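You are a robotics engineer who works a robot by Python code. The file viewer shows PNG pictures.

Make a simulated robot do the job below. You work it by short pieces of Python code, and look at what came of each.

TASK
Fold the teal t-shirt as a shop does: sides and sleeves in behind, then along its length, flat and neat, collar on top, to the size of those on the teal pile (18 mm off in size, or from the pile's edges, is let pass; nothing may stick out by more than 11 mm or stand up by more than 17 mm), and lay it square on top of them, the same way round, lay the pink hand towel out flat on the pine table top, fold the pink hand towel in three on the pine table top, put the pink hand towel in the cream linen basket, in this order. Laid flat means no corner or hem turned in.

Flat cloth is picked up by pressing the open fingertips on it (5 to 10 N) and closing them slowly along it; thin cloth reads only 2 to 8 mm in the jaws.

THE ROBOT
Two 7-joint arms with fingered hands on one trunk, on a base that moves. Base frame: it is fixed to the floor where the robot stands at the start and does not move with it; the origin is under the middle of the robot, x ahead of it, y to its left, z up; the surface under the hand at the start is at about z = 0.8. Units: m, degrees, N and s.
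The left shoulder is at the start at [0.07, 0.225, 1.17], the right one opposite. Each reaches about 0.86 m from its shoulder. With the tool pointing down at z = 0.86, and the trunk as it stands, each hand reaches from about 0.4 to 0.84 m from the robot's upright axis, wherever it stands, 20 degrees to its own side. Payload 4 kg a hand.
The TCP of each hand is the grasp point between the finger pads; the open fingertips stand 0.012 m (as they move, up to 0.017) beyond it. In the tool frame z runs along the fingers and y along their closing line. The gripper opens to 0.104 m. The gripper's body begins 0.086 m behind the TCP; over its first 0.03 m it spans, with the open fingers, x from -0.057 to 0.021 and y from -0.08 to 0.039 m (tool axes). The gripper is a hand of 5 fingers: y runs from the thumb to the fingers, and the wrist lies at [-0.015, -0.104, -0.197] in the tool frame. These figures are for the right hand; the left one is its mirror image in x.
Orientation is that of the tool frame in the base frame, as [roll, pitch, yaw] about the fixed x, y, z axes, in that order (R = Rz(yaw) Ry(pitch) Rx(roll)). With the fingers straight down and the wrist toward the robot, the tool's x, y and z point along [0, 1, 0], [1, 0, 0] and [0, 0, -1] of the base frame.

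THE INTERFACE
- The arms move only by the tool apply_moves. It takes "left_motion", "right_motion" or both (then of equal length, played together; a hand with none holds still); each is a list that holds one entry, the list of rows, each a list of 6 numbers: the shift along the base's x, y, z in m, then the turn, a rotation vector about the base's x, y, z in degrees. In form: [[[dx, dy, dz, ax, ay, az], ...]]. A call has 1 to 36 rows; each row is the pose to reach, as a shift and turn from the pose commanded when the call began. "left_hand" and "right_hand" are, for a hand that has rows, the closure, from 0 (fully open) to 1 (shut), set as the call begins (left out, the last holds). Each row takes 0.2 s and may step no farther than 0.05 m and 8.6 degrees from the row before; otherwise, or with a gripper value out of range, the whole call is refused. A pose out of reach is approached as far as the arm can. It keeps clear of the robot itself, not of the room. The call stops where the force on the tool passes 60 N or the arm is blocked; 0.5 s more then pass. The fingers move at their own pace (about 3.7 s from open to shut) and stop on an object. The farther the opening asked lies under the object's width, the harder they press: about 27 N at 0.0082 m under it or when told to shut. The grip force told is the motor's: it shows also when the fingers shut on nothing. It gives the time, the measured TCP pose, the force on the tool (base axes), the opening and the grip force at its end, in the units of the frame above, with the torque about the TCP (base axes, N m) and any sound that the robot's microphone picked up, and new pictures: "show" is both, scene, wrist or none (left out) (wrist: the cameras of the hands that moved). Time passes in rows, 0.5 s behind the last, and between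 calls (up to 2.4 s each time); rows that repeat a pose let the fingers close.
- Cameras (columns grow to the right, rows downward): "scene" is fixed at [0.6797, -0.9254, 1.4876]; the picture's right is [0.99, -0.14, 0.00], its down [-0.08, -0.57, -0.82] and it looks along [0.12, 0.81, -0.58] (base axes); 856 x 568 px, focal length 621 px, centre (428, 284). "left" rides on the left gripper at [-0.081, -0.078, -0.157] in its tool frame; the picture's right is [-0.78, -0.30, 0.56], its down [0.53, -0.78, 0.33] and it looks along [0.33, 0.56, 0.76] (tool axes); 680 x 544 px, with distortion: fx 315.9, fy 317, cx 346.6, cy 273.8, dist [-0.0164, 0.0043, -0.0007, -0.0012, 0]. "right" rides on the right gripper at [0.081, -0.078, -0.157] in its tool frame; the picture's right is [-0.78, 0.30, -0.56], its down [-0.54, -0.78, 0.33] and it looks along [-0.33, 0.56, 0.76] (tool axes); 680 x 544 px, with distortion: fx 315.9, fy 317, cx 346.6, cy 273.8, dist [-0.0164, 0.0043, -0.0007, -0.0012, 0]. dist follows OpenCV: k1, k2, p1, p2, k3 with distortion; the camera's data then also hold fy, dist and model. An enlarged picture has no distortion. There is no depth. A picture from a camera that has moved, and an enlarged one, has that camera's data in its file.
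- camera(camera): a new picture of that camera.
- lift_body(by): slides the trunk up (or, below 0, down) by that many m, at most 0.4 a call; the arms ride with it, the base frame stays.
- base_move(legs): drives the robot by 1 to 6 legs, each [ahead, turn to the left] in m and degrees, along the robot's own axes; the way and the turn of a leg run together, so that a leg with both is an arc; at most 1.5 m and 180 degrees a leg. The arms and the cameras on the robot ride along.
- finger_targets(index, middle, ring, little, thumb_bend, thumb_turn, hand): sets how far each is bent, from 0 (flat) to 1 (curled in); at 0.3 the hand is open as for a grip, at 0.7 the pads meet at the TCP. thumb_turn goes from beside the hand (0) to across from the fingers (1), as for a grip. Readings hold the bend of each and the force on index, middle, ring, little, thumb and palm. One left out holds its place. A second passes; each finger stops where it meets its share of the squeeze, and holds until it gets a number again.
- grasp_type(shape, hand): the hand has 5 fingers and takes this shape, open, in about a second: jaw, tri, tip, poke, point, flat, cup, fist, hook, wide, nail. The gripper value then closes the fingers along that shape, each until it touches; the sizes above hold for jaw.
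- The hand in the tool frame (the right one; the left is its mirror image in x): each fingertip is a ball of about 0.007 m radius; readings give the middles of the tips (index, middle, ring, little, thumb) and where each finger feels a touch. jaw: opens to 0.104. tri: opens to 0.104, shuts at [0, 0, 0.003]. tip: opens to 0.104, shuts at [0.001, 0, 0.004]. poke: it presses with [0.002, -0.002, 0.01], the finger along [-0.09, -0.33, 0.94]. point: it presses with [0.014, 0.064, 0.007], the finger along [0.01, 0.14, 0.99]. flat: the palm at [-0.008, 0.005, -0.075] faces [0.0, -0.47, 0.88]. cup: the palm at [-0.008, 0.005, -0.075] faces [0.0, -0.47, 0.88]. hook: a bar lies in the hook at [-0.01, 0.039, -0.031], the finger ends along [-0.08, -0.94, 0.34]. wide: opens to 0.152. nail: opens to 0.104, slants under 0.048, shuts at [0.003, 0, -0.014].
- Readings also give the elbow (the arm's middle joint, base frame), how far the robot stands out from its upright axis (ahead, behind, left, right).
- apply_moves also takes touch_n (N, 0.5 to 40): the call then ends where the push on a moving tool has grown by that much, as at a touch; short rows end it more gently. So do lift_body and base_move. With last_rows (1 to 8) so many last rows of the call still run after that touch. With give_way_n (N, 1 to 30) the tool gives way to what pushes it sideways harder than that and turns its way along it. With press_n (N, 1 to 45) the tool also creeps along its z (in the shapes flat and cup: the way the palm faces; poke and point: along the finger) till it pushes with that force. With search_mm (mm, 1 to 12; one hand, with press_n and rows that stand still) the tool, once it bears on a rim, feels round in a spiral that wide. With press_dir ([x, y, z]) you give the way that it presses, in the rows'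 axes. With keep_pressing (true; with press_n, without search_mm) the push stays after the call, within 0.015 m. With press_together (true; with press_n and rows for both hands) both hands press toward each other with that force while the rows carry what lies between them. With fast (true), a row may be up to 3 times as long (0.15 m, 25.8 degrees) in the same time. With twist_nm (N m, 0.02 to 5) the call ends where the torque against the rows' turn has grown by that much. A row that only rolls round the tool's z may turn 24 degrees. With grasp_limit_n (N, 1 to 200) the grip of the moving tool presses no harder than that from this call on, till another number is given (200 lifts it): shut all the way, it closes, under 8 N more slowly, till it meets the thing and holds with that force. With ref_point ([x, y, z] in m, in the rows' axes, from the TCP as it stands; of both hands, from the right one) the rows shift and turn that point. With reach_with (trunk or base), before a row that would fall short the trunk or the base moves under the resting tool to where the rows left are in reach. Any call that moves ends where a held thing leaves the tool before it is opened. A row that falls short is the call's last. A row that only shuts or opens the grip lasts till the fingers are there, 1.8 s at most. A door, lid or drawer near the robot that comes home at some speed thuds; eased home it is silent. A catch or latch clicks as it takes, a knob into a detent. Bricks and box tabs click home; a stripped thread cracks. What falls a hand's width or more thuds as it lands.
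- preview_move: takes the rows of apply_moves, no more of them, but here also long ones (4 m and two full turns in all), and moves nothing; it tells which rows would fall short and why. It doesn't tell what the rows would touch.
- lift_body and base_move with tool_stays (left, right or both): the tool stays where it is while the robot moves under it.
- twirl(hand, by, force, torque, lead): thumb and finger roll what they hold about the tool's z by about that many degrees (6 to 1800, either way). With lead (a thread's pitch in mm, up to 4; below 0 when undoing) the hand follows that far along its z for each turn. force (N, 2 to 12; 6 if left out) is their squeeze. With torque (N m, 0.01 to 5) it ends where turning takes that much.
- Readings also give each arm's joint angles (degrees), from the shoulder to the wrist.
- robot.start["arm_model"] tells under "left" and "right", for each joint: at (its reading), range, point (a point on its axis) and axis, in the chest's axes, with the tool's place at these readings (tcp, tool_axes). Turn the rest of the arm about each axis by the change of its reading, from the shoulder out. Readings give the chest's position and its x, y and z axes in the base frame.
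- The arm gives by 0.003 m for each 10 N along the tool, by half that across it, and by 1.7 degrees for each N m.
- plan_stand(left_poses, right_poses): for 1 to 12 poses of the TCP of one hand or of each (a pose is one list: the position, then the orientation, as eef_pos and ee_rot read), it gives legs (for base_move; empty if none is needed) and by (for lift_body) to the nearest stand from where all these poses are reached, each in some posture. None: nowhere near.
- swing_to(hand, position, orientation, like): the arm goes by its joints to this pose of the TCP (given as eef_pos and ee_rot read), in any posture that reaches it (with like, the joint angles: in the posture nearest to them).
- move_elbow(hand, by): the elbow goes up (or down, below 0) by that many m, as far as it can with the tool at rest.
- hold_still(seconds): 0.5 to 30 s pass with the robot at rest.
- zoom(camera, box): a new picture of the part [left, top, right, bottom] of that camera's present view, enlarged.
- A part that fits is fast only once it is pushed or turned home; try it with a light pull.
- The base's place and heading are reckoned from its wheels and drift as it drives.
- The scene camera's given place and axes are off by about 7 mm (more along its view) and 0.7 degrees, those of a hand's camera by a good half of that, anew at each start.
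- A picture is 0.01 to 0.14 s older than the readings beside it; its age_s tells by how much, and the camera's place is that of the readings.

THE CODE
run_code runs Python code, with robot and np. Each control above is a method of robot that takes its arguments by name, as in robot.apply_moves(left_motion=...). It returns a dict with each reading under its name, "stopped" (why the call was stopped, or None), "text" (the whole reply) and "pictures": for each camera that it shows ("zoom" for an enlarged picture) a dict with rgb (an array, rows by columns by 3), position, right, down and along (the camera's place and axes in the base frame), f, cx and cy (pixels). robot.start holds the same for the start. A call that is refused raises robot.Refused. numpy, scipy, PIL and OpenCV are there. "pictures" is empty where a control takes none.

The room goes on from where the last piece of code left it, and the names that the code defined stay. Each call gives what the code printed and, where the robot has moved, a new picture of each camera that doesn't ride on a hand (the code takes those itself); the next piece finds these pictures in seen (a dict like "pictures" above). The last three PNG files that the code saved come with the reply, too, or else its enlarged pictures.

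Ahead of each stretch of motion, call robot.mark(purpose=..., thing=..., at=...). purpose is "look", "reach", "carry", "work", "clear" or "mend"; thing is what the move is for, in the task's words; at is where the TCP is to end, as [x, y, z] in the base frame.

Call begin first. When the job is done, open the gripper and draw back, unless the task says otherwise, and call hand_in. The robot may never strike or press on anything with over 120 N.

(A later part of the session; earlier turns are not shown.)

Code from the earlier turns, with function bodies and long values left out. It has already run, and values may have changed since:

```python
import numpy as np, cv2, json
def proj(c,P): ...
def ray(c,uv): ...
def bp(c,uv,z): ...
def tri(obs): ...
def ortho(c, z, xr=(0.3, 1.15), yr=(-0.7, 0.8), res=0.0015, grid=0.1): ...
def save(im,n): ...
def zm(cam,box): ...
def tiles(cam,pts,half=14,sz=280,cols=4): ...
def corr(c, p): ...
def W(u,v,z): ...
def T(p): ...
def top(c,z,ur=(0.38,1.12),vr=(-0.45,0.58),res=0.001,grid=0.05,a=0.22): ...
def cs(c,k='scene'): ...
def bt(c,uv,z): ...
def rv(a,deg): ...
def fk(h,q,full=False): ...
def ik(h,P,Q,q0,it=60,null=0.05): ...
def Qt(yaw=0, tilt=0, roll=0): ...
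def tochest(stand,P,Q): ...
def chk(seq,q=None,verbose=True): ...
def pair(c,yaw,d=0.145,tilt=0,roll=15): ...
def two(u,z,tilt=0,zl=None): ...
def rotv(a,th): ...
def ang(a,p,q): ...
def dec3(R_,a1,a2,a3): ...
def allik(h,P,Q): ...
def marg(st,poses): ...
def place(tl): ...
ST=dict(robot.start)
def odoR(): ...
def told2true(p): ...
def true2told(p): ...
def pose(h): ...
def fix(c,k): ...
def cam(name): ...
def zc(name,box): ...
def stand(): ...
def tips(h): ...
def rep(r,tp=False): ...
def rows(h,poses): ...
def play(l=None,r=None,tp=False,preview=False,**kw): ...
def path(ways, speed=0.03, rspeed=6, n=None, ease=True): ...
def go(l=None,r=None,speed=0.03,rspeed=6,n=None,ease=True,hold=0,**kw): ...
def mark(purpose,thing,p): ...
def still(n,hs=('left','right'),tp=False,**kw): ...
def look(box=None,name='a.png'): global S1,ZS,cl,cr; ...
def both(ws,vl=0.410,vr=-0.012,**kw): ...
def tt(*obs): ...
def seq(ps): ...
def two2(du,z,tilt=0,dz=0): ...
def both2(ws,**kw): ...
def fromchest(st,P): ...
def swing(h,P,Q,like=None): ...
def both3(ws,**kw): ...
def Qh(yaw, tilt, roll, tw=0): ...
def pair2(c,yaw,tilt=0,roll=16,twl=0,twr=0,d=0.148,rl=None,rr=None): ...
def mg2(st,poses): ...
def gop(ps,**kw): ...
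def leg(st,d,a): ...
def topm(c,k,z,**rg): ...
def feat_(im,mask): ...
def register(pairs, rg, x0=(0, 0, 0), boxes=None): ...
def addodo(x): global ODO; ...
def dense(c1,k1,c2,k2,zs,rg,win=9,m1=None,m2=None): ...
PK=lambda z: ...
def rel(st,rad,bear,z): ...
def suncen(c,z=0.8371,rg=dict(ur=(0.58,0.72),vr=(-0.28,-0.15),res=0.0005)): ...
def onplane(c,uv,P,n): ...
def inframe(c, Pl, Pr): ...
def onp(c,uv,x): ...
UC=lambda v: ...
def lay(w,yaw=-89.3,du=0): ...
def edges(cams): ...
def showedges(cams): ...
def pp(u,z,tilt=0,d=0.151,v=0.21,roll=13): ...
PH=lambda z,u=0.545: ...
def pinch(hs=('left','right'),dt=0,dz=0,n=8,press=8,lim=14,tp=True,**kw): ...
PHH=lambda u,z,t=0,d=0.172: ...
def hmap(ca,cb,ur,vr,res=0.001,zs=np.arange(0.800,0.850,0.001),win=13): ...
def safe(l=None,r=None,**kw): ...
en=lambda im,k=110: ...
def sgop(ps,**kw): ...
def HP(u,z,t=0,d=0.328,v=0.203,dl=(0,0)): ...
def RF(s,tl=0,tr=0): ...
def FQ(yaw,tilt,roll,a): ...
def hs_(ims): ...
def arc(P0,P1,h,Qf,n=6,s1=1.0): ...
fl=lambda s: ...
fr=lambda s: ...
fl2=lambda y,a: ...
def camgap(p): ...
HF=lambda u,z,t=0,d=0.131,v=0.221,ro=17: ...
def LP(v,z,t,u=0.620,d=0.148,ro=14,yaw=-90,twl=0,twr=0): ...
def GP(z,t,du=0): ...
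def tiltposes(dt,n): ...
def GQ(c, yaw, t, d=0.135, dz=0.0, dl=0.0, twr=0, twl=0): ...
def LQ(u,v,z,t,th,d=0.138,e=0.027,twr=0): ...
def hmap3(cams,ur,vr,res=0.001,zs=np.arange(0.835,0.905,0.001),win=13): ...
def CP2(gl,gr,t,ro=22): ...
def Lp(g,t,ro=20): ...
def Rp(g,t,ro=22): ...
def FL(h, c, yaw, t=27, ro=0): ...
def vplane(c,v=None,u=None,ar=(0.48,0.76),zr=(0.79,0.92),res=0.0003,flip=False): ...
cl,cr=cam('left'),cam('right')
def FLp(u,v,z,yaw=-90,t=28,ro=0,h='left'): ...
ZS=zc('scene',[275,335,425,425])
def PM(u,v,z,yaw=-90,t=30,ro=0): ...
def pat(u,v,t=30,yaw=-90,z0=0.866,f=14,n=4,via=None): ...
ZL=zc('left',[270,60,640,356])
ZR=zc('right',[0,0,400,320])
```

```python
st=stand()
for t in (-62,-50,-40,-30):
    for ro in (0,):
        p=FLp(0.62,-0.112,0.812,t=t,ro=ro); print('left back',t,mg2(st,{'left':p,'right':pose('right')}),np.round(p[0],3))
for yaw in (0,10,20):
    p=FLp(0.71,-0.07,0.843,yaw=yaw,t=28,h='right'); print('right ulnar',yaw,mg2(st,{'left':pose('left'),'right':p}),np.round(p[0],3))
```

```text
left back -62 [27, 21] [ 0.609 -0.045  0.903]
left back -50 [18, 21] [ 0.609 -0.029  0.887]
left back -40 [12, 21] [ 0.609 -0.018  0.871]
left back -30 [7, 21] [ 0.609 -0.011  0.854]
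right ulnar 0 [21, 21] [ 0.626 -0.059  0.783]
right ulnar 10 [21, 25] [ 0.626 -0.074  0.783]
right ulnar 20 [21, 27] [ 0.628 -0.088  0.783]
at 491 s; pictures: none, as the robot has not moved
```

```python
w=[FLp(0.665,-0.15,0.925,t=0),FLp(0.64,-0.115,0.905,t=-30),FLp(0.622,-0.092,0.86,t=-55),FLp(0.620,-0.097,0.812,t=-62)]
mark('work','teal t-shirt: square it on the pile',FLp(0.615,-0.124,0.812,t=-62)[0])
safe(l=w,speed=0.035,rspeed=7,tp=True)
look([250,225,440,425]); ZR=zc('right',[0,0,400,320]); save(hs_([en(cl['rgb']),en(ZR['rgb'])]),'a.png'); save(en(ZS['rgb']),'b.png')
```

```text
t 494.2 stopped None stand [  0.208   0.05  -53.57    1.202]
  l [ 0.6087 -0.0299  0.9028] y [-0.   -0.46 -0.89] z [ 0.    0.89 -0.46] F [-0.2, -1.5, 3.4] w 0.096 g 0.1 ff [0.1, 0.0, 0.1, 0.0, 0.1, 0.0] q [-67 141  37 119 104 -71  26]
    tips [[0.5956, -0.0958, 0.8295], [0.6184, -0.0955, 0.8179], [0.6405, -0.0957, 0.8268], [0.6631, -0.0973, 0.852], [0.5685, -0.0975, 0.8743]]
  r [ 0.4706 -0.31    0.9703] y [ 1.   -0.    0.09] z [ 0.09  0.   -1.  ] F [0.3, -0.3, -0.4] w 0.0176 g 0.1 ff [0.0, 0.1, 0.0, 0.0, 0.1, 0.0] q [ 106   34 -117  124   55  -37   57]
    tips [[0.4864, -0.3101, 0.9671], [0.4628, -0.3179, 1.0166], [0.4579, -0.3343, 1.0239], [0.4572, -0.3467, 1.0309], [0.4544, -0.3088, 0.9657]]
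  > left joints allow a turn about the tool's z of: [40.0, -20.0]
at 494 s; pictures: scene, a.png, b.png
```

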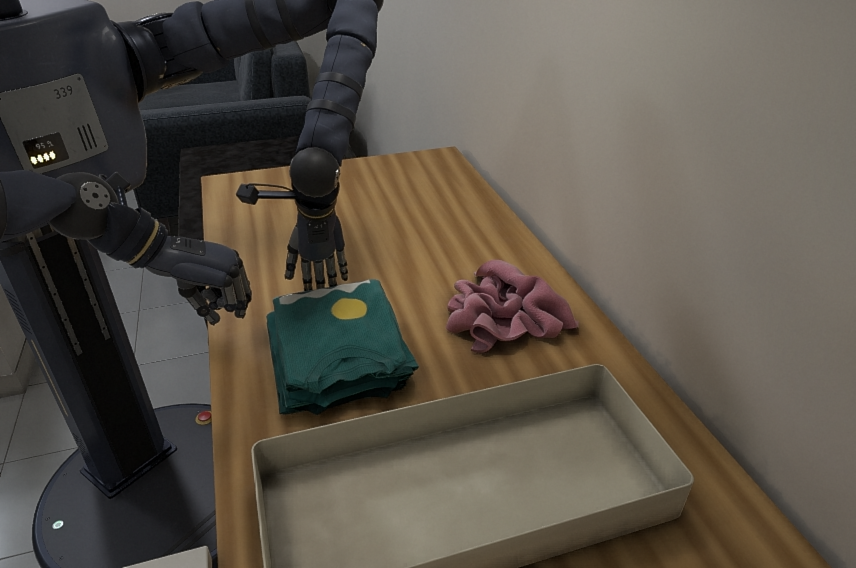

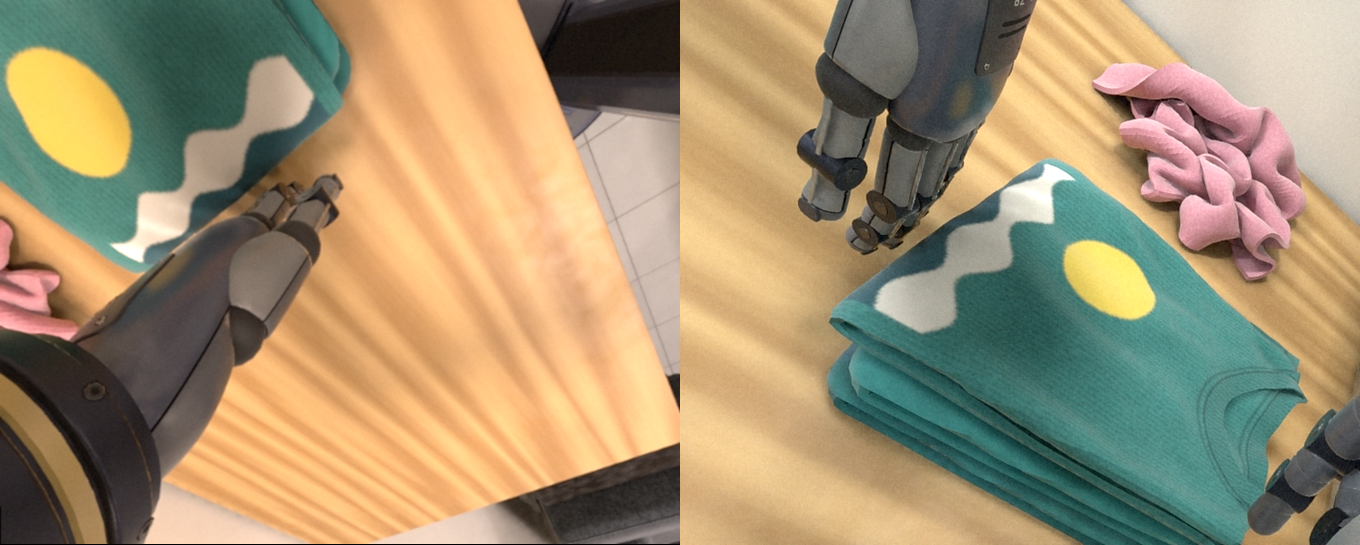

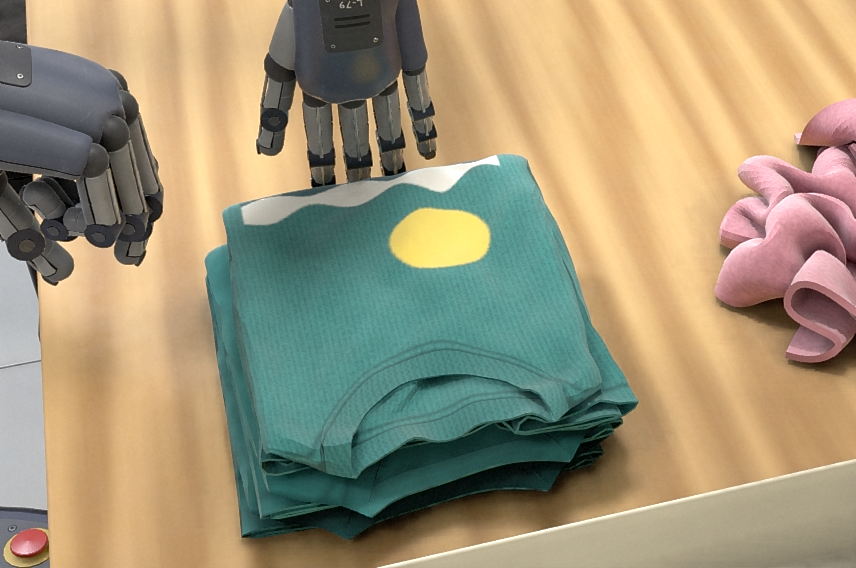

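```python
S_before=zc('scene',[250,265,440,425]); ZRb=ZR
safe(l=[FLp(0.620,-0.110,0.812,t=-62),FLp(0.6165,-0.122,0.812,t=-62)],speed=0.003,tp=True)
look([250,265,440,425]); ZR=zc('right',[0,0,400,320]); save(hs_([en(ZRb['rgb']),en(ZR['rgb'])]),'a.png'); save(hs_([en(S_before['rgb']),en(ZS['rgb'])]),'b.png')
```

```text
t 497.0 stopped None stand [  0.208   0.05  -53.57    1.203]
  l [ 0.6058 -0.0545  0.9031] y [ 0.   -0.47 -0.88] z [-0.    0.88 -0.47] F [1.0, 0.7, 3.1] w 0.096 g 0.1 ff [0.0, 0.7, 0.1, 0.1, 0.0, 0.1] q [-67 145  37 115 108 -69  26]
    tips [[0.5936, -0.1214, 0.8305], [0.6171, -0.1197, 0.8189], [0.6386, -0.1209, 0.8281], [0.6611, -0.122, 0.8534], [0.5664, -0.1228, 0.8752]]
  r [ 0.4706 -0.3101  0.9701] y [ 1.   -0.    0.09] z [ 0.09  0.   -1.  ] F [0.1, -0.6, -0.5] w 0.0176 g 0.1 ff [0.0, 0.0, 0.0, 0.0, 0.0, 0.0] q [ 106   34 -117  124   55  -37   57]
    tips [[0.4864, -0.3102, 0.9669], [0.4628, -0.318, 1.0164], [0.4579, -0.3344, 1.0237], [0.4572, -0.3468, 1.0307], [0.4544, -0.3089, 0.9655]]
  > left joints allow a turn about the tool's z of: [20.0, -10.0]
at 497 s; pictures: scene, a.png, b.png
```

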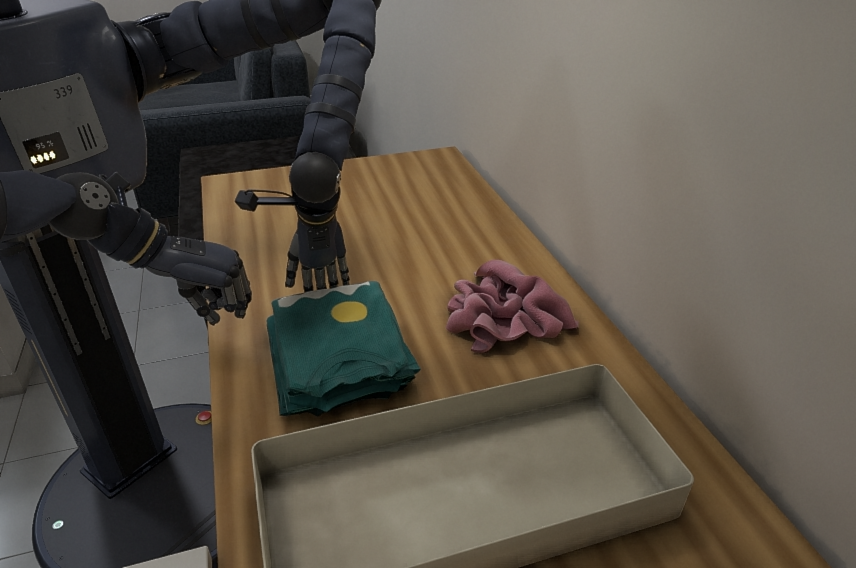

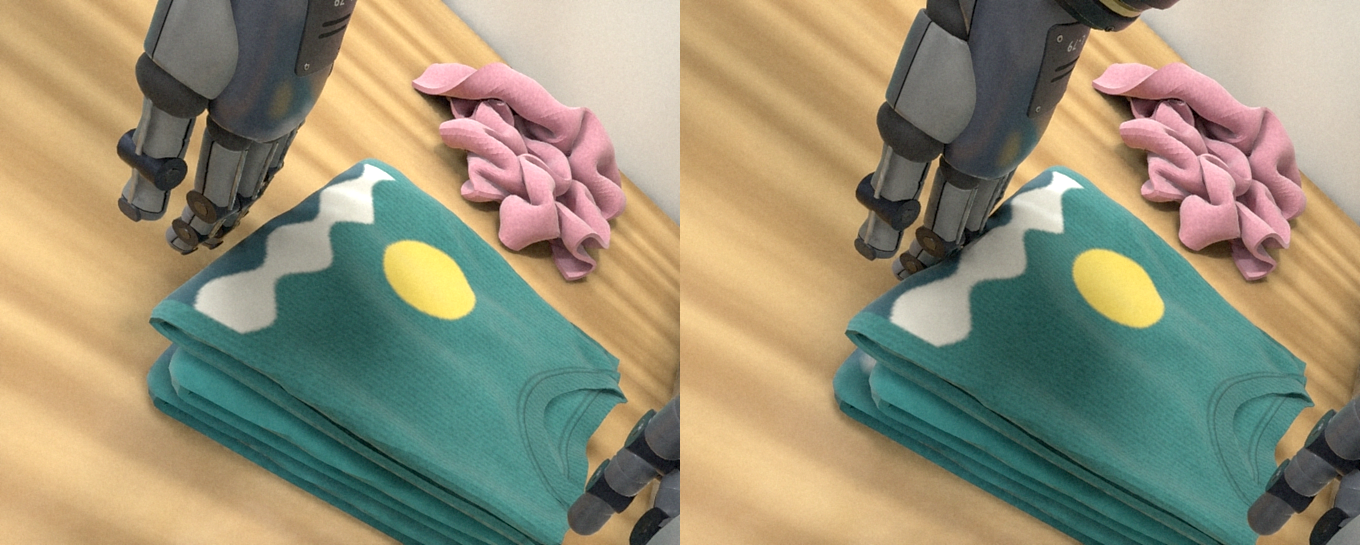

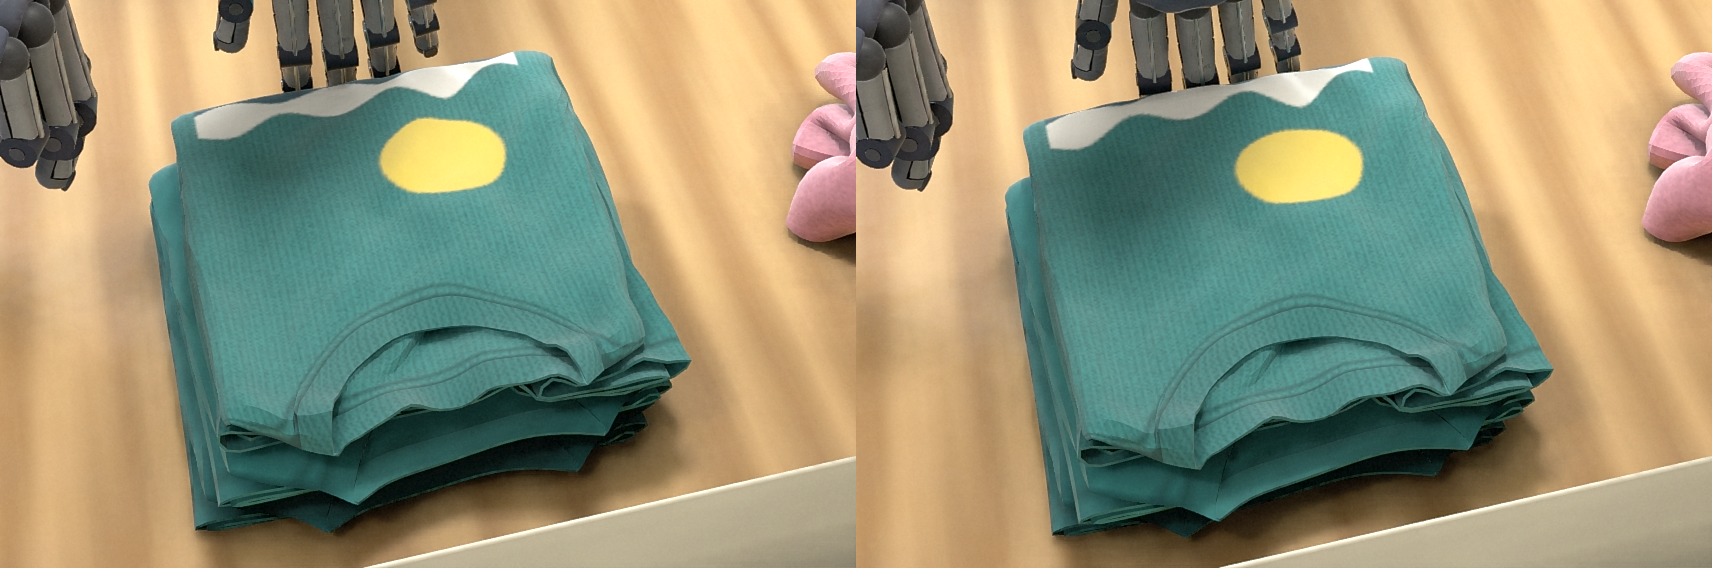

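```python
P,Q=pose('left')
print(ST['left_touch'],ST['left_finger forces'],ST['left_bend'])
for t in ST['left_touch']:
    if t is not None: print(np.round(P+Q@np.array(t),4))
ZR3=zc('right',[70,110,200,250]); ZL=zc('left',[80,20,400,276]); save(hs_([en(ZR3['rgb']),en(ZL['rgb'])]),'a.png')
save(en(top(cl,0.85,ur=(0.48,0.78),vr=(-0.26,-0.06),res=0.0004,grid=0.02)),'b.png'); print(T(cl['position']))
```

```text
[None, [0.0116, 0.1111, -0.0205], None, None, None] [0.0, 0.7, 0.1, 0.1, 0.0, 0.1] [0.01, 0.01, 0.0, 0.0, 0.7, 0.0]
[ 0.618  -0.125   0.8149]
[ 0.52547333 -0.15928077  1.04995889]
at 497 s; pictures: a.png, b.png
```

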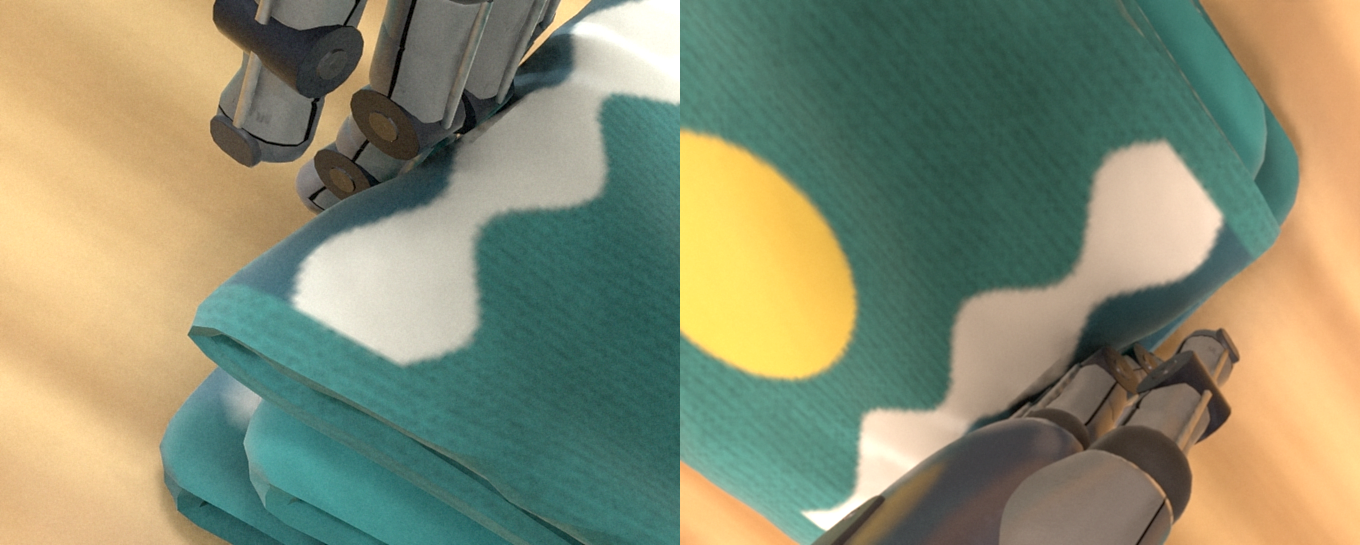

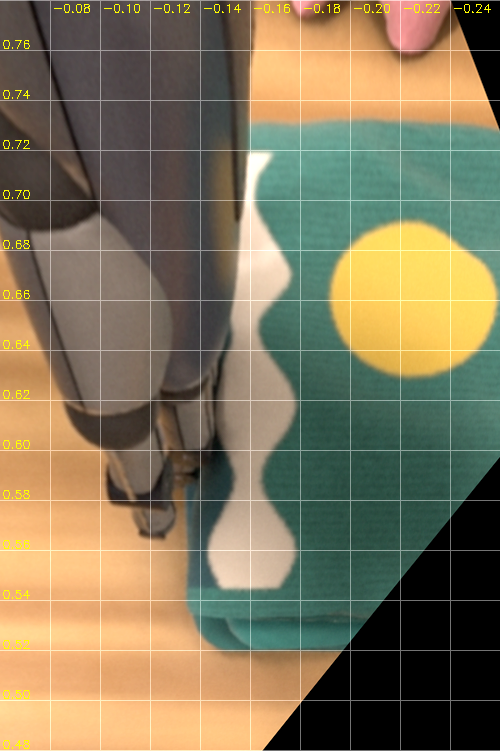

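```python
w=[FLp(0.618,-0.100,0.815,t=-62),FLp(0.622,-0.092,0.86,t=-55),FLp(0.635,-0.115,0.905,t=-30),FLp(0.645,-0.15,0.925,t=0),FLp(0.655,-0.185,0.925,t=22)]
mark('clear','teal t-shirt',w[-1][0])
safe(l=w,speed=0.035,rspeed=7)
look([250,265,440,425]); ZL=zc('left',[270,60,640,356]); ZR=zc('right',[0,0,400,320]); save(hs_([en(ZL['rgb']),en(ZR['rgb'])]),'a.png'); save(en(ZS['rgb']),'b.png')
```

```text
t 500.5 stopped None stand [  0.208   0.05  -53.57    1.203]
  l [ 0.6447 -0.0944  0.8738] y [ 0.   -0.93  0.38] z [ 0.01 -0.38 -0.93] F [1.5, 0.3, -0.4] w 0.096 g 0.1 ff [0.0, 0.1, 0.0, 0.0, 0.0, 0.1] q [-38  46  17 132  71 -37 -29]
  r [ 0.4706 -0.31    0.9702] y [ 1.   -0.    0.09] z [ 0.09  0.   -1.  ] F [-0.4, 0.1, -0.8] w 0.0176 g 0.1 ff [0.1, 0.0, 0.1, 0.0, 0.1, 0.0] q [ 106   34 -117  124   55  -37   57]
  > left joints allow a turn about the tool's z of: [210.0, -50.0]
at 501 s; pictures: scene, a.png, b.png
```

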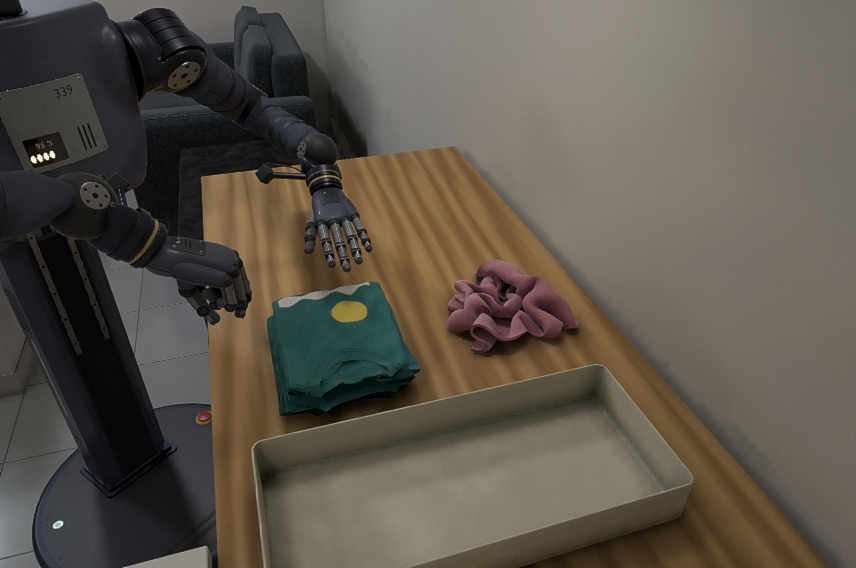

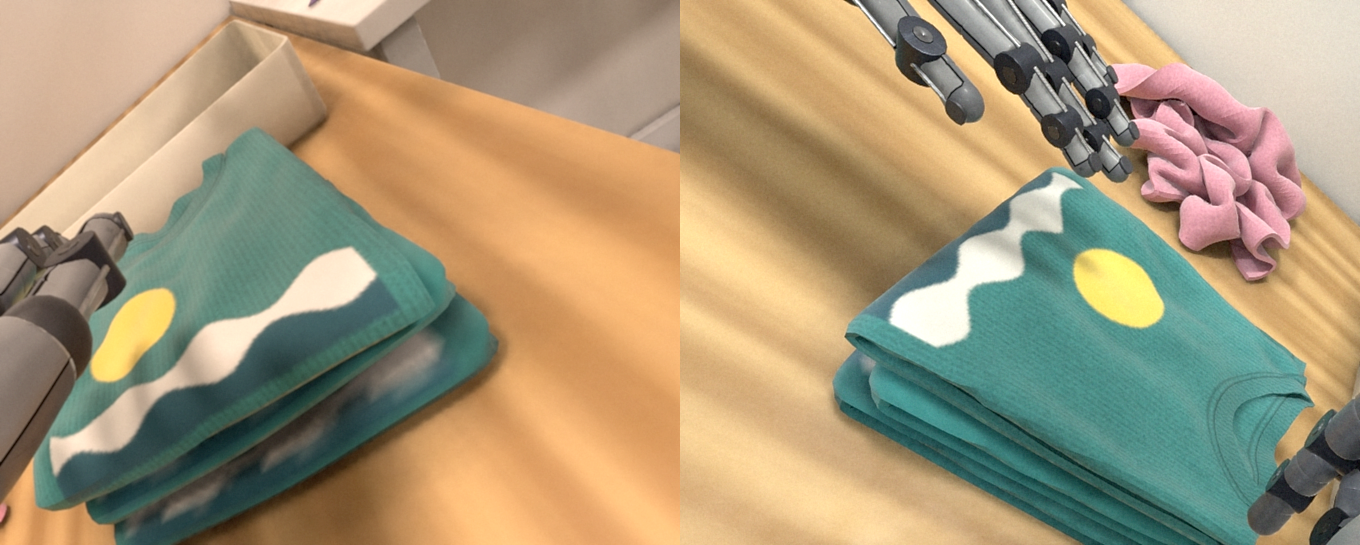

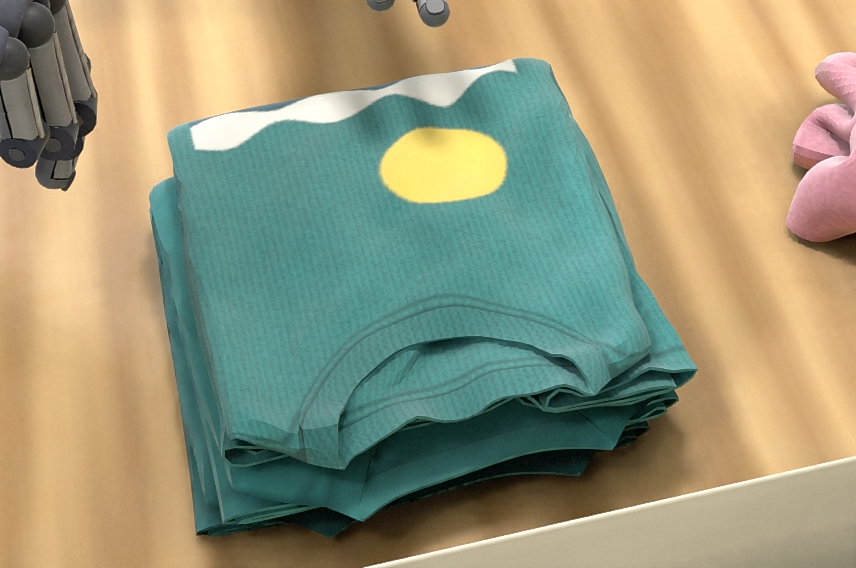

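```python
print('white near-front'); tt((ZS,(196,150)),(ZL,(352,247)),(ZR,(257,347)))
print('white near-back'); tt((ZS,(190,127)),(ZL,(377,277)),(ZR,(208,321)))
print('white far-front'); tt((ZS,(517,71)),(ZL,(49,440)),(ZR,(402,186)))
print('wave 2 front'); tt((ZS,(320,122)),(ZL,(215,322)),(ZR,(340,277)))
print('wave 3 front'); tt((ZS,(441,106)),(ZL,(118,400)),(ZR,(382,233)))
print('sun'); tt((ZS,(444,165)),(ZL,(132,335)),(ZR,(439,288)))
ZR2=zc('right',[260,180,400,340]); ZS2=zc('scene',[275,335,425,425]); save(hs_([en(ZS2['rgb']),en(ZR2['rgb'])]),'a.png')
```

```text
white near-front
[ 0.5438 -0.1664  0.8639] [[-0.0, -4.0], [4.9, 1.9], [5.1, 1.7]]
white near-back
[ 0.5436 -0.1437  0.8613] [[0.5, -4.2], [6.5, 1.4], [5.9, 2.0]]
white far-front
[ 0.6979 -0.1617  0.8742] [[-0.8, -4.6], [2.8, 2.7], [3.0, 2.3]]
wave 2 front
[ 0.6036 -0.1712  0.8706] [[4.7, -4.4], [3.8, -1.6], [0.1, 2.8]]
wave 3 front
[ 0.6603 -0.1692  0.8663] [[2.6, -3.9], [6.0, 0.1], [2.0, 0.1]]
sun
[ 0.6507 -0.2149  0.8663] [[-0.4, -3.7], [3.1, 2.2], [2.9, 0.9]]
at 501 s; pictures: a.png
```

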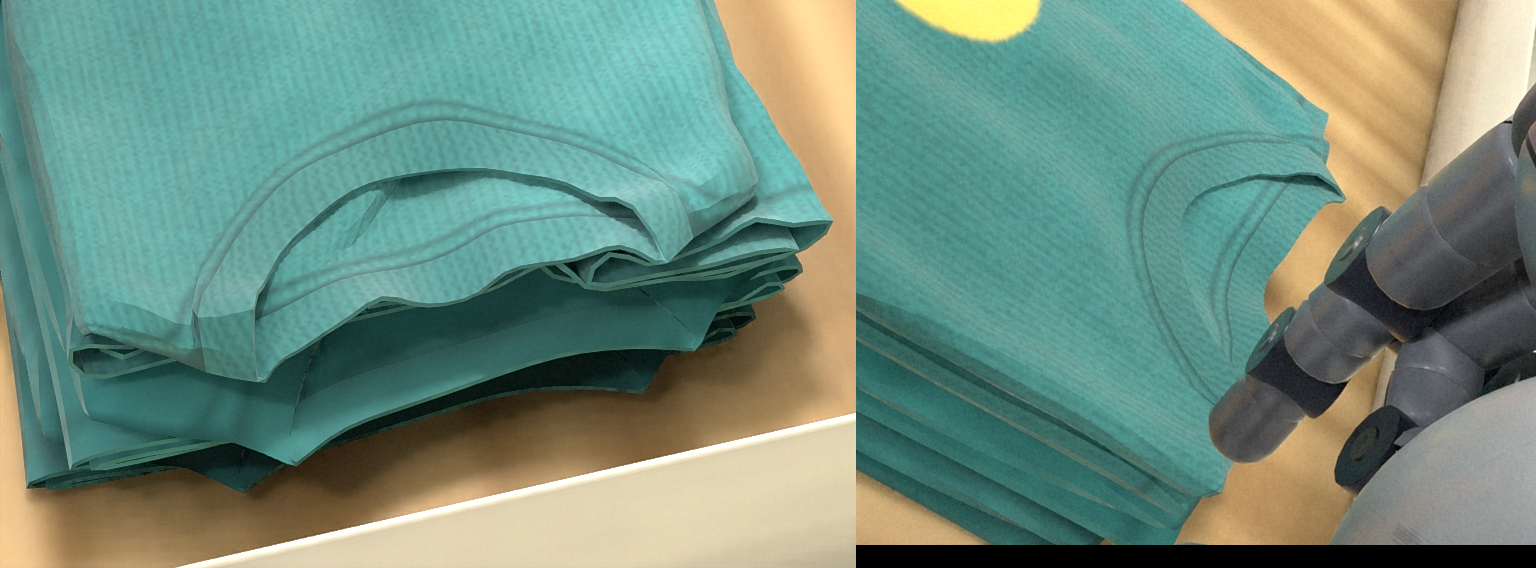

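```python
def pat(u,v,t=30,yaw=-90,z0=0.868,f=14,n=4,via=None,ro=0):
    w=(via or [])+[PM(u,v,z0+0.02,yaw,t,ro),PM(u,v,z0,yaw,t,ro)]
    import io,contextlib
    with contextlib.redirect_stdout(io.StringIO()):
        safe(l=w,speed=0.022); still(n,hs=('left',),press_n=f,press_dir=[0,0,-1])
    print('palm',np.round(pose('left')[0]+pose('left')[1]@[0.008,0.005,-0.075],4),ST['left_force'],ST['stopped'],np.round(tips('left')[:,2],3))
mark('work','teal t-shirt: pat it flat',PM(0.692,-0.17,0.86)[0])
pat(0.688,-0.175,ro=12,t=31,z0=0.864,n=5,via=[PM(0.68,-0.15,0.915,t=29,ro=9)])
pat(0.615,-0.178,ro=5,t=31,z0=0.864,n=5,via=[PM(0.686,-0.175,0.885,ro=11),PM(0.65,-0.177,0.895,ro=8)])
safe(l=[PM(0.617,-0.178,0.885,ro=5),PM(0.63,-0.19,0.915,t=26,ro=4)],speed=0.025)
look([250,265,440,425]); ZR=zc('right',[0,0,400,320]); save(hs_([en(cl['rgb']),en(ZR['rgb'])]),'a.png'); save(en(ZS['rgb']),'b.png')
```

```text
palm [ 0.6874 -0.1759  0.8546] [0.9, -0.7, 11.2] None [0.862 0.864 0.856 0.85  0.866]
palm [ 0.6152 -0.1777  0.8558] [-2.6, -0.9, 13.5] None [0.861 0.86  0.858 0.855 0.862]
t 509.3 stopped None stand [  0.208   0.05  -53.57    1.203]
  l [ 0.6161 -0.2183  0.8405] y [-0.   -0.9   0.44] z [-0.08 -0.44 -0.89] F [0.9, -0.9, -1.5] w 0.096 g 0.0 ff [0.1, 0.0, 0.1, 0.0, 0.0, 0.0] q [-10  35  -9 120  57 -40 -22]
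  r [ 0.4706 -0.3101  0.9703] y [ 1.   -0.    0.09] z [ 0.09  0.   -1.  ] F [-1.1, -0.2, -0.5] w 0.0176 g 0.0 ff [0.0, 0.0, 0.0, 0.0, 0.0, 0.0] q [ 106   34 -117  124   55  -37   57]
  > left joints allow a turn about the tool's z of: [260.0, -50.0]
at 509 s; pictures: scene, a.png, b.png
```

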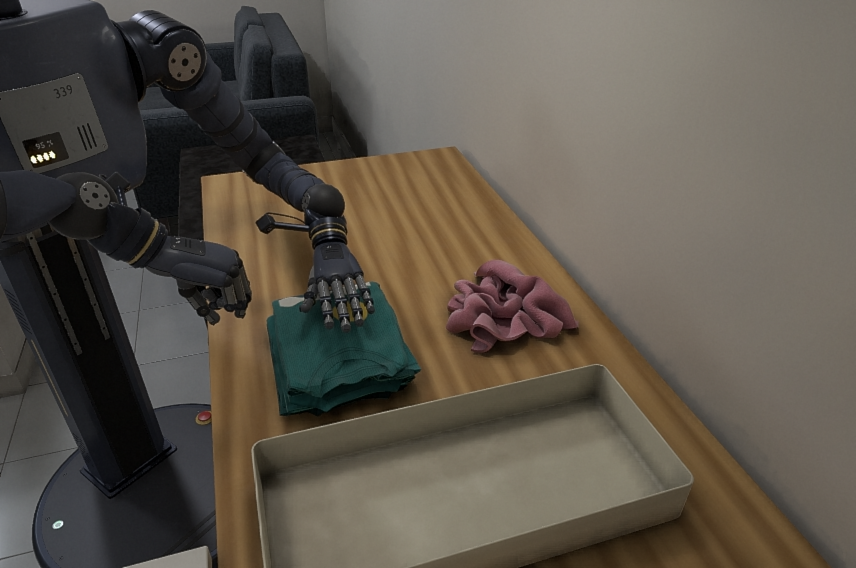

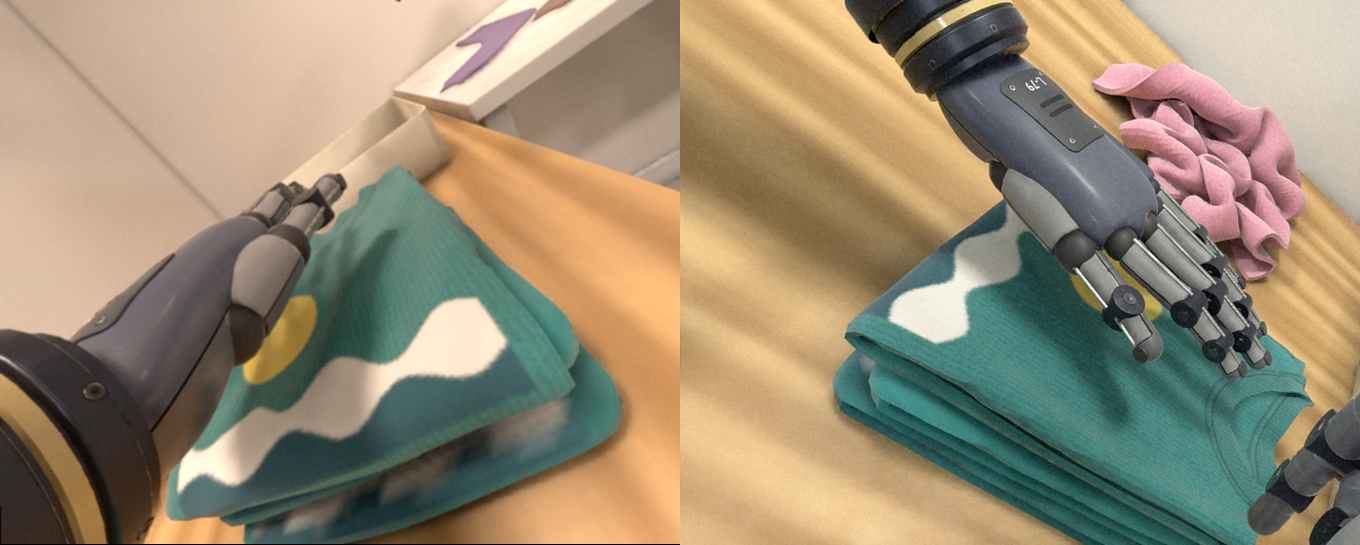

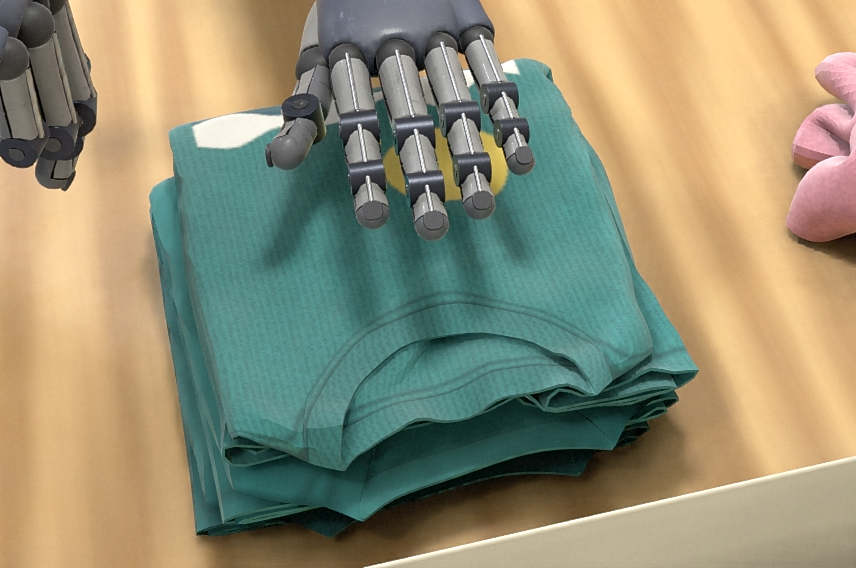

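```python
st=stand()
Lo=(np.array([0.93,0.02,0.90]),Qt(-105,0,0))
print(mg2(st,{'left':Lo,'right':pose('right')}),np.round(Lo[0]+Lo[1]@[-0.081,-0.078,-0.157],3))
mark('look','pink hand towel',Lo[0])
safe(l=[(np.array([0.72,-0.13,0.885]),Qt(-93,16,3)),Lo],speed=0.045)
look([430,245,600,365]); save(ZS['rgb'],'b.png')
```

```text
[44, 21] [0.872 0.116 1.057]
t 512.1 stopped None stand [  0.208   0.05  -53.57    1.203]
  l [0.9303 0.0204 0.8996] y [-0.26 -0.96  0.  ] z [-0. -0. -1.] F [1.4, -0.7, 0.4] w 0.096 g 0.0 ff [0.1, 0.0, 0.1, 0.0, 0.0, 0.1] q [ 11  68   0  68 101 -82 -73]
  r [ 0.4706 -0.3099  0.9702] y [ 1.   -0.    0.09] z [ 0.09  0.   -1.  ] F [-1.1, -0.2, -0.6] w 0.0176 g 0.1 ff [0.0, 0.0, 0.0, 0.0, 0.0, 0.0] q [ 106   34 -117  124   55  -37   57]
  > left joints allow a turn about the tool's z of: [100.0, -230.0]
at 512 s; pictures: scene, a.png, b.png
```

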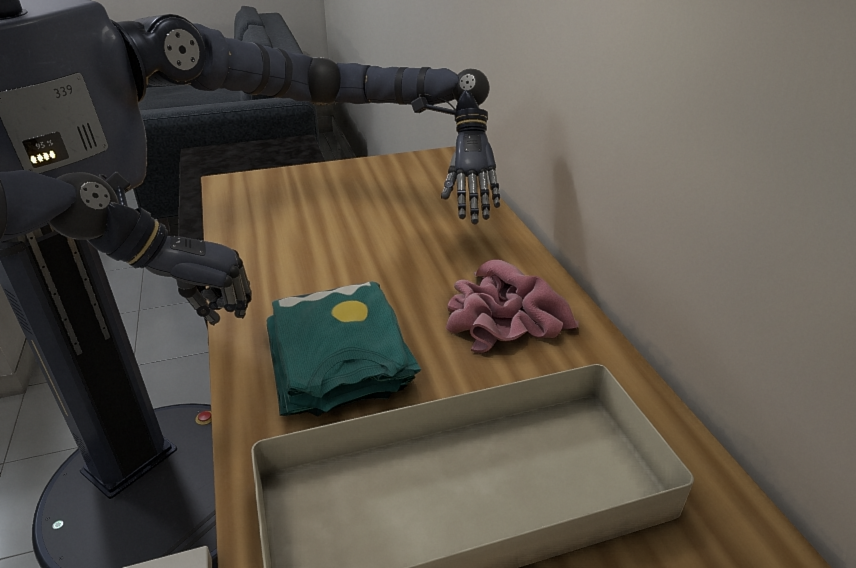

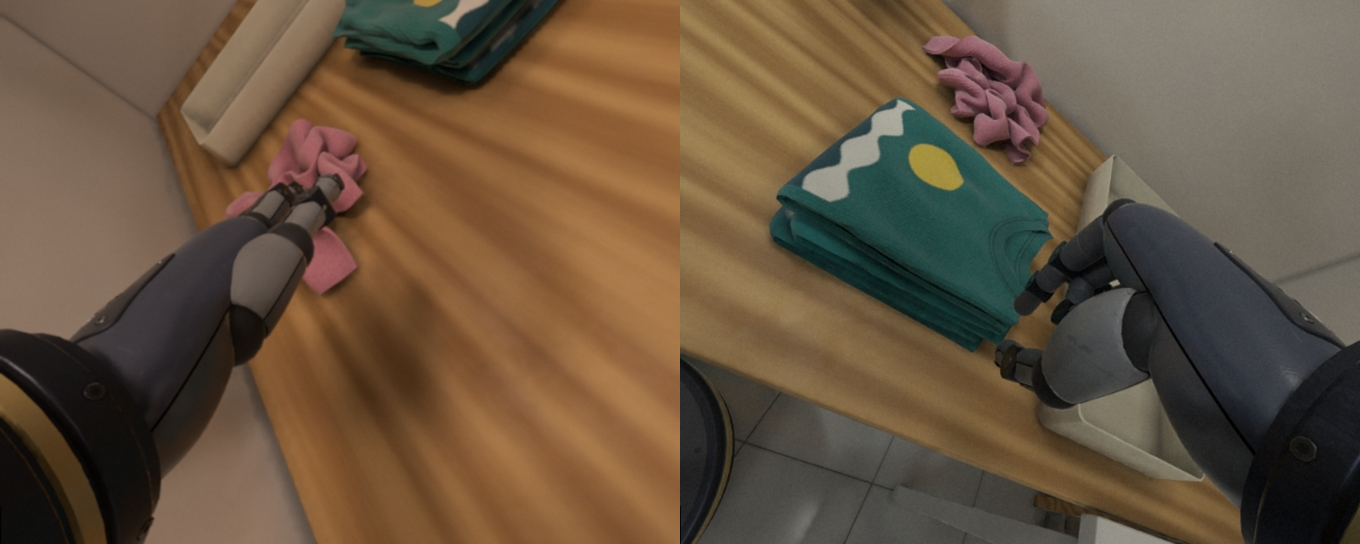

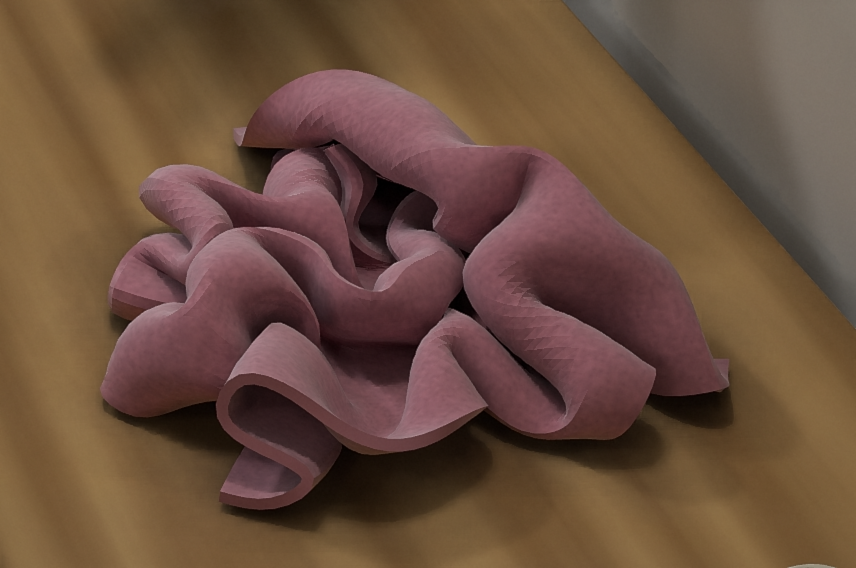

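```python
ZL=zc('left',[380,0,540,110]); ZT_L=zc('left',[215,105,435,305]); ZT_R=zc('right',[225,25,395,170]); ZT_S=ZS
save(en(ZL['rgb'],90),'a.png'); save(hs_([en(ZT_L['rgb'],150),en(ZT_R['rgb'],150)]),'b.png')
save(vplane(zc('left',[320,0,540,150]),u=0.718,ar=(-0.40,-0.10),res=0.0003),'c.png')
```

```text
at 512 s; pictures: a.png, b.png, c.png
```

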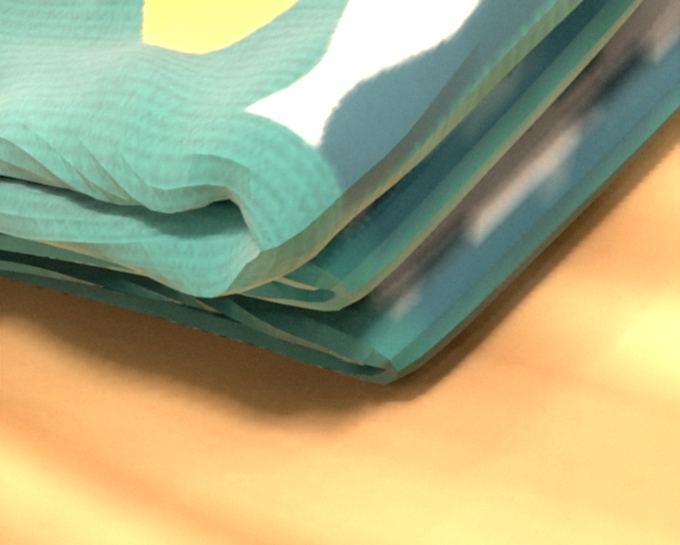

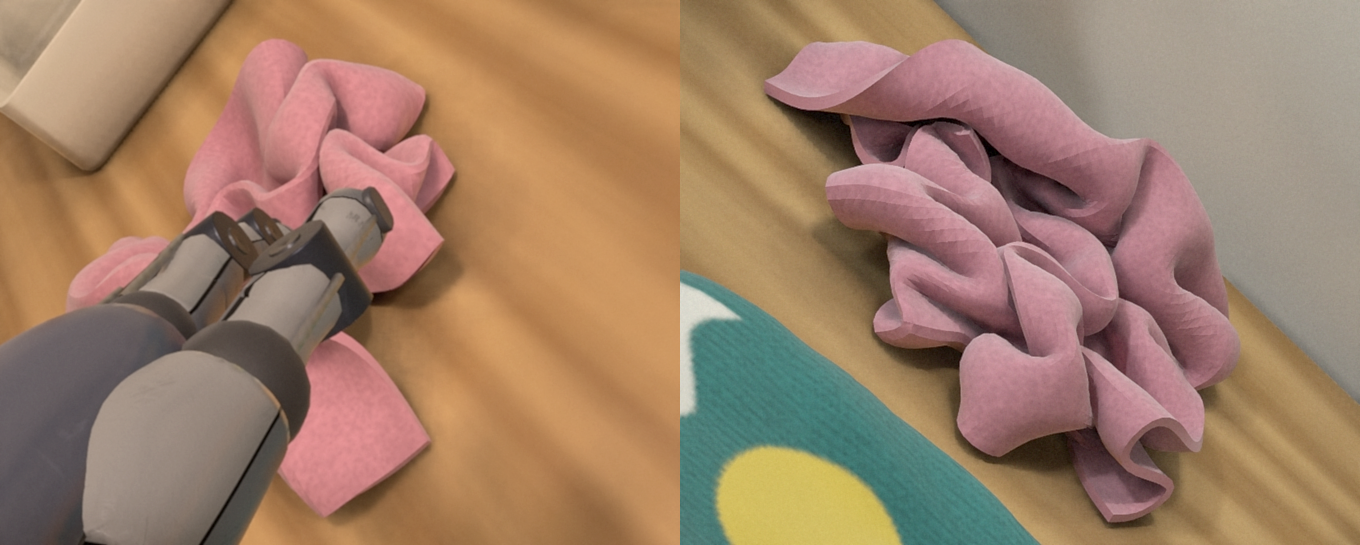

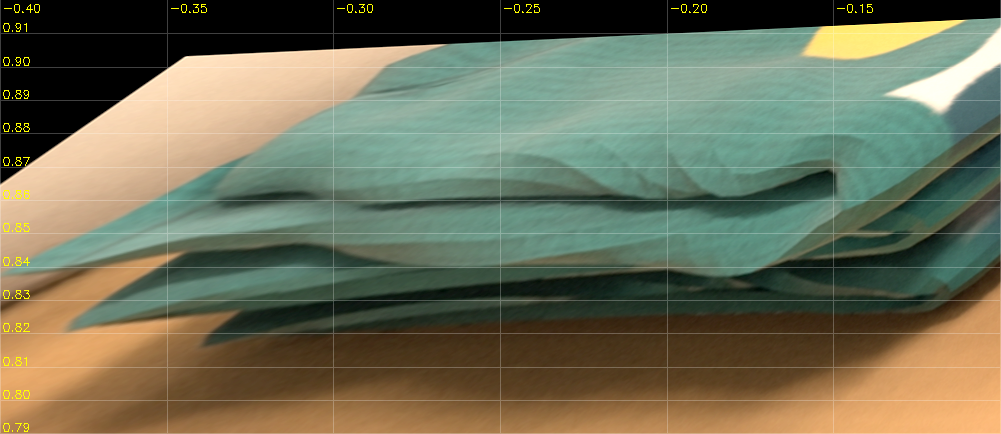

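```python
ZSa=zc('scene',[265,275,425,400]); ZRa=zc('right',[90,90,380,340]); ZLa=zc('left',[320,0,560,110])
save(hs_([en(top(c,0.865,ur=(0.52,0.74),vr=(-0.40,-0.12),res=0.0005,grid=0)) for c in (ZSa,ZRa)]),'a.png')
```

```text
at 512 s; pictures: a.png
```

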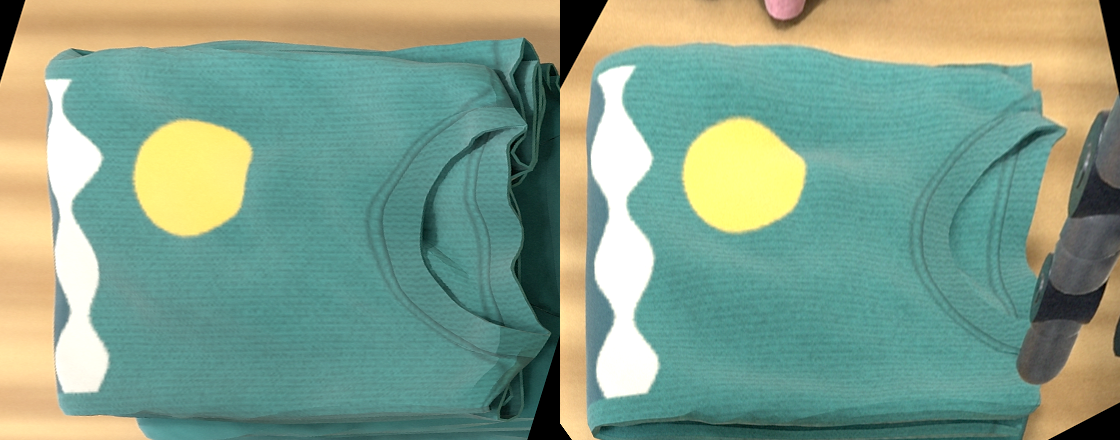

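```python
ur,vr,res=(0.525,0.735),(-0.385,-0.125),0.0005
zs=np.arange(0.848,0.886,0.0005)
def G(c,z,dv=0,du=0):
    im=cv2.cvtColor(top(c,z,ur=(ur[0]+du,ur[1]+du-1e-7),vr=(vr[0]+dv,vr[1]+dv-1e-7),res=res,grid=0),cv2.COLOR_RGB2GRAY).astype(np.float32)[:419,:519]
    m=cv2.GaussianBlur(im,(0,0),6); return (cv2.GaussianBlur(im,(0,0),1.0)-m)/(m+10)
A=[G(ZSa,z) for z in zs]
f=lambda x: cv2.GaussianBlur(x,(0,0),9)
fA=[f(a*a) for a in A]
best=None
for dv in (-0.005,-0.004,-0.003,-0.002,-0.001,0):
    B=[G(ZRa,z,dv) for z in zs]
    sc=np.array([f(a*b)/np.sqrt(fa*f(b*b)+1e-12) for a,b,fa in zip(A,B,fA)])
    m=sc.max(0).mean(); print(dv,round(float(m),3))
    if best is None or m>best[0]: best=(m,dv,sc)
sc=best[2]; Hh=zs[sc.argmax(0)]; conf=sc.max(0)
im=cv2.applyColorMap(np.uint8(np.clip((Hh-0.85)/0.03,0,1)*255),cv2.COLORMAP_JET)[...,::-1].copy(); im[conf<0.3]=0
save(hs_([cv2.resize(im,None,fx=1.5,fy=1.5),cv2.resize(en(top(ZSa,0.865,ur=ur,vr=vr,res=res)),None,fx=1.5,fy=1.5)]),'a.png')
np.set_printoptions(linewidth=200)
print(np.round(np.where(conf>0.3,Hh,0)[15::30,15::30]*1000).astype(int))
```

```text
-0.005 0.438
-0.004 0.445
-0.003 0.453
-0.002 0.461
-0.001 0.474
0 0.486
[[880 883 885   0 878 865   0 866 861 859 858 858 886 875 877 860   0]
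 [875 877 881 866 867 865 863 862 860 858 858 858 859 861 874 874 851]
 [870 863 863   0   0 864   0 868 858   0 859   0 857   0   0   0   0]
 [857   0 865 854   0 866 863 860   0 853 853 854 865 849 850   0   0]
 [857   0 862 858 857 866 860 860 861   0 865 862 855 853 849   0 870]
 [860 861 856 861 861   0 862 864 865   0   0 856 855 853 855 851 867]
 [859 861 863 862 862 865 871 862 864 849 865 858 853 853 871 880 882]
 [854   0 865 865 864 865 871 859 862   0   0 858 868 867 848 876 853]
 [855 857 862 863 861 866 871 879 874   0 871 858 848 848 877 852 853]
 [857 858 857 882   0   0 865 865 868   0 849   0 859 848 861 848   0]
 [855 857 859 862 848   0   0 884 860 854 867 857   0 859   0 884 868]
 [855 856 860 860 862 867 857 858 863 863 857 866 871   0   0   0 848]
 [856   0 859 860   0 868 856 882 867 868 873 886 885 868   0   0   0]
 [848 851 854 857 858 858 858 859 867 869 864 880 861 865 864 872   0]]
at 512 s; pictures: a.png
```

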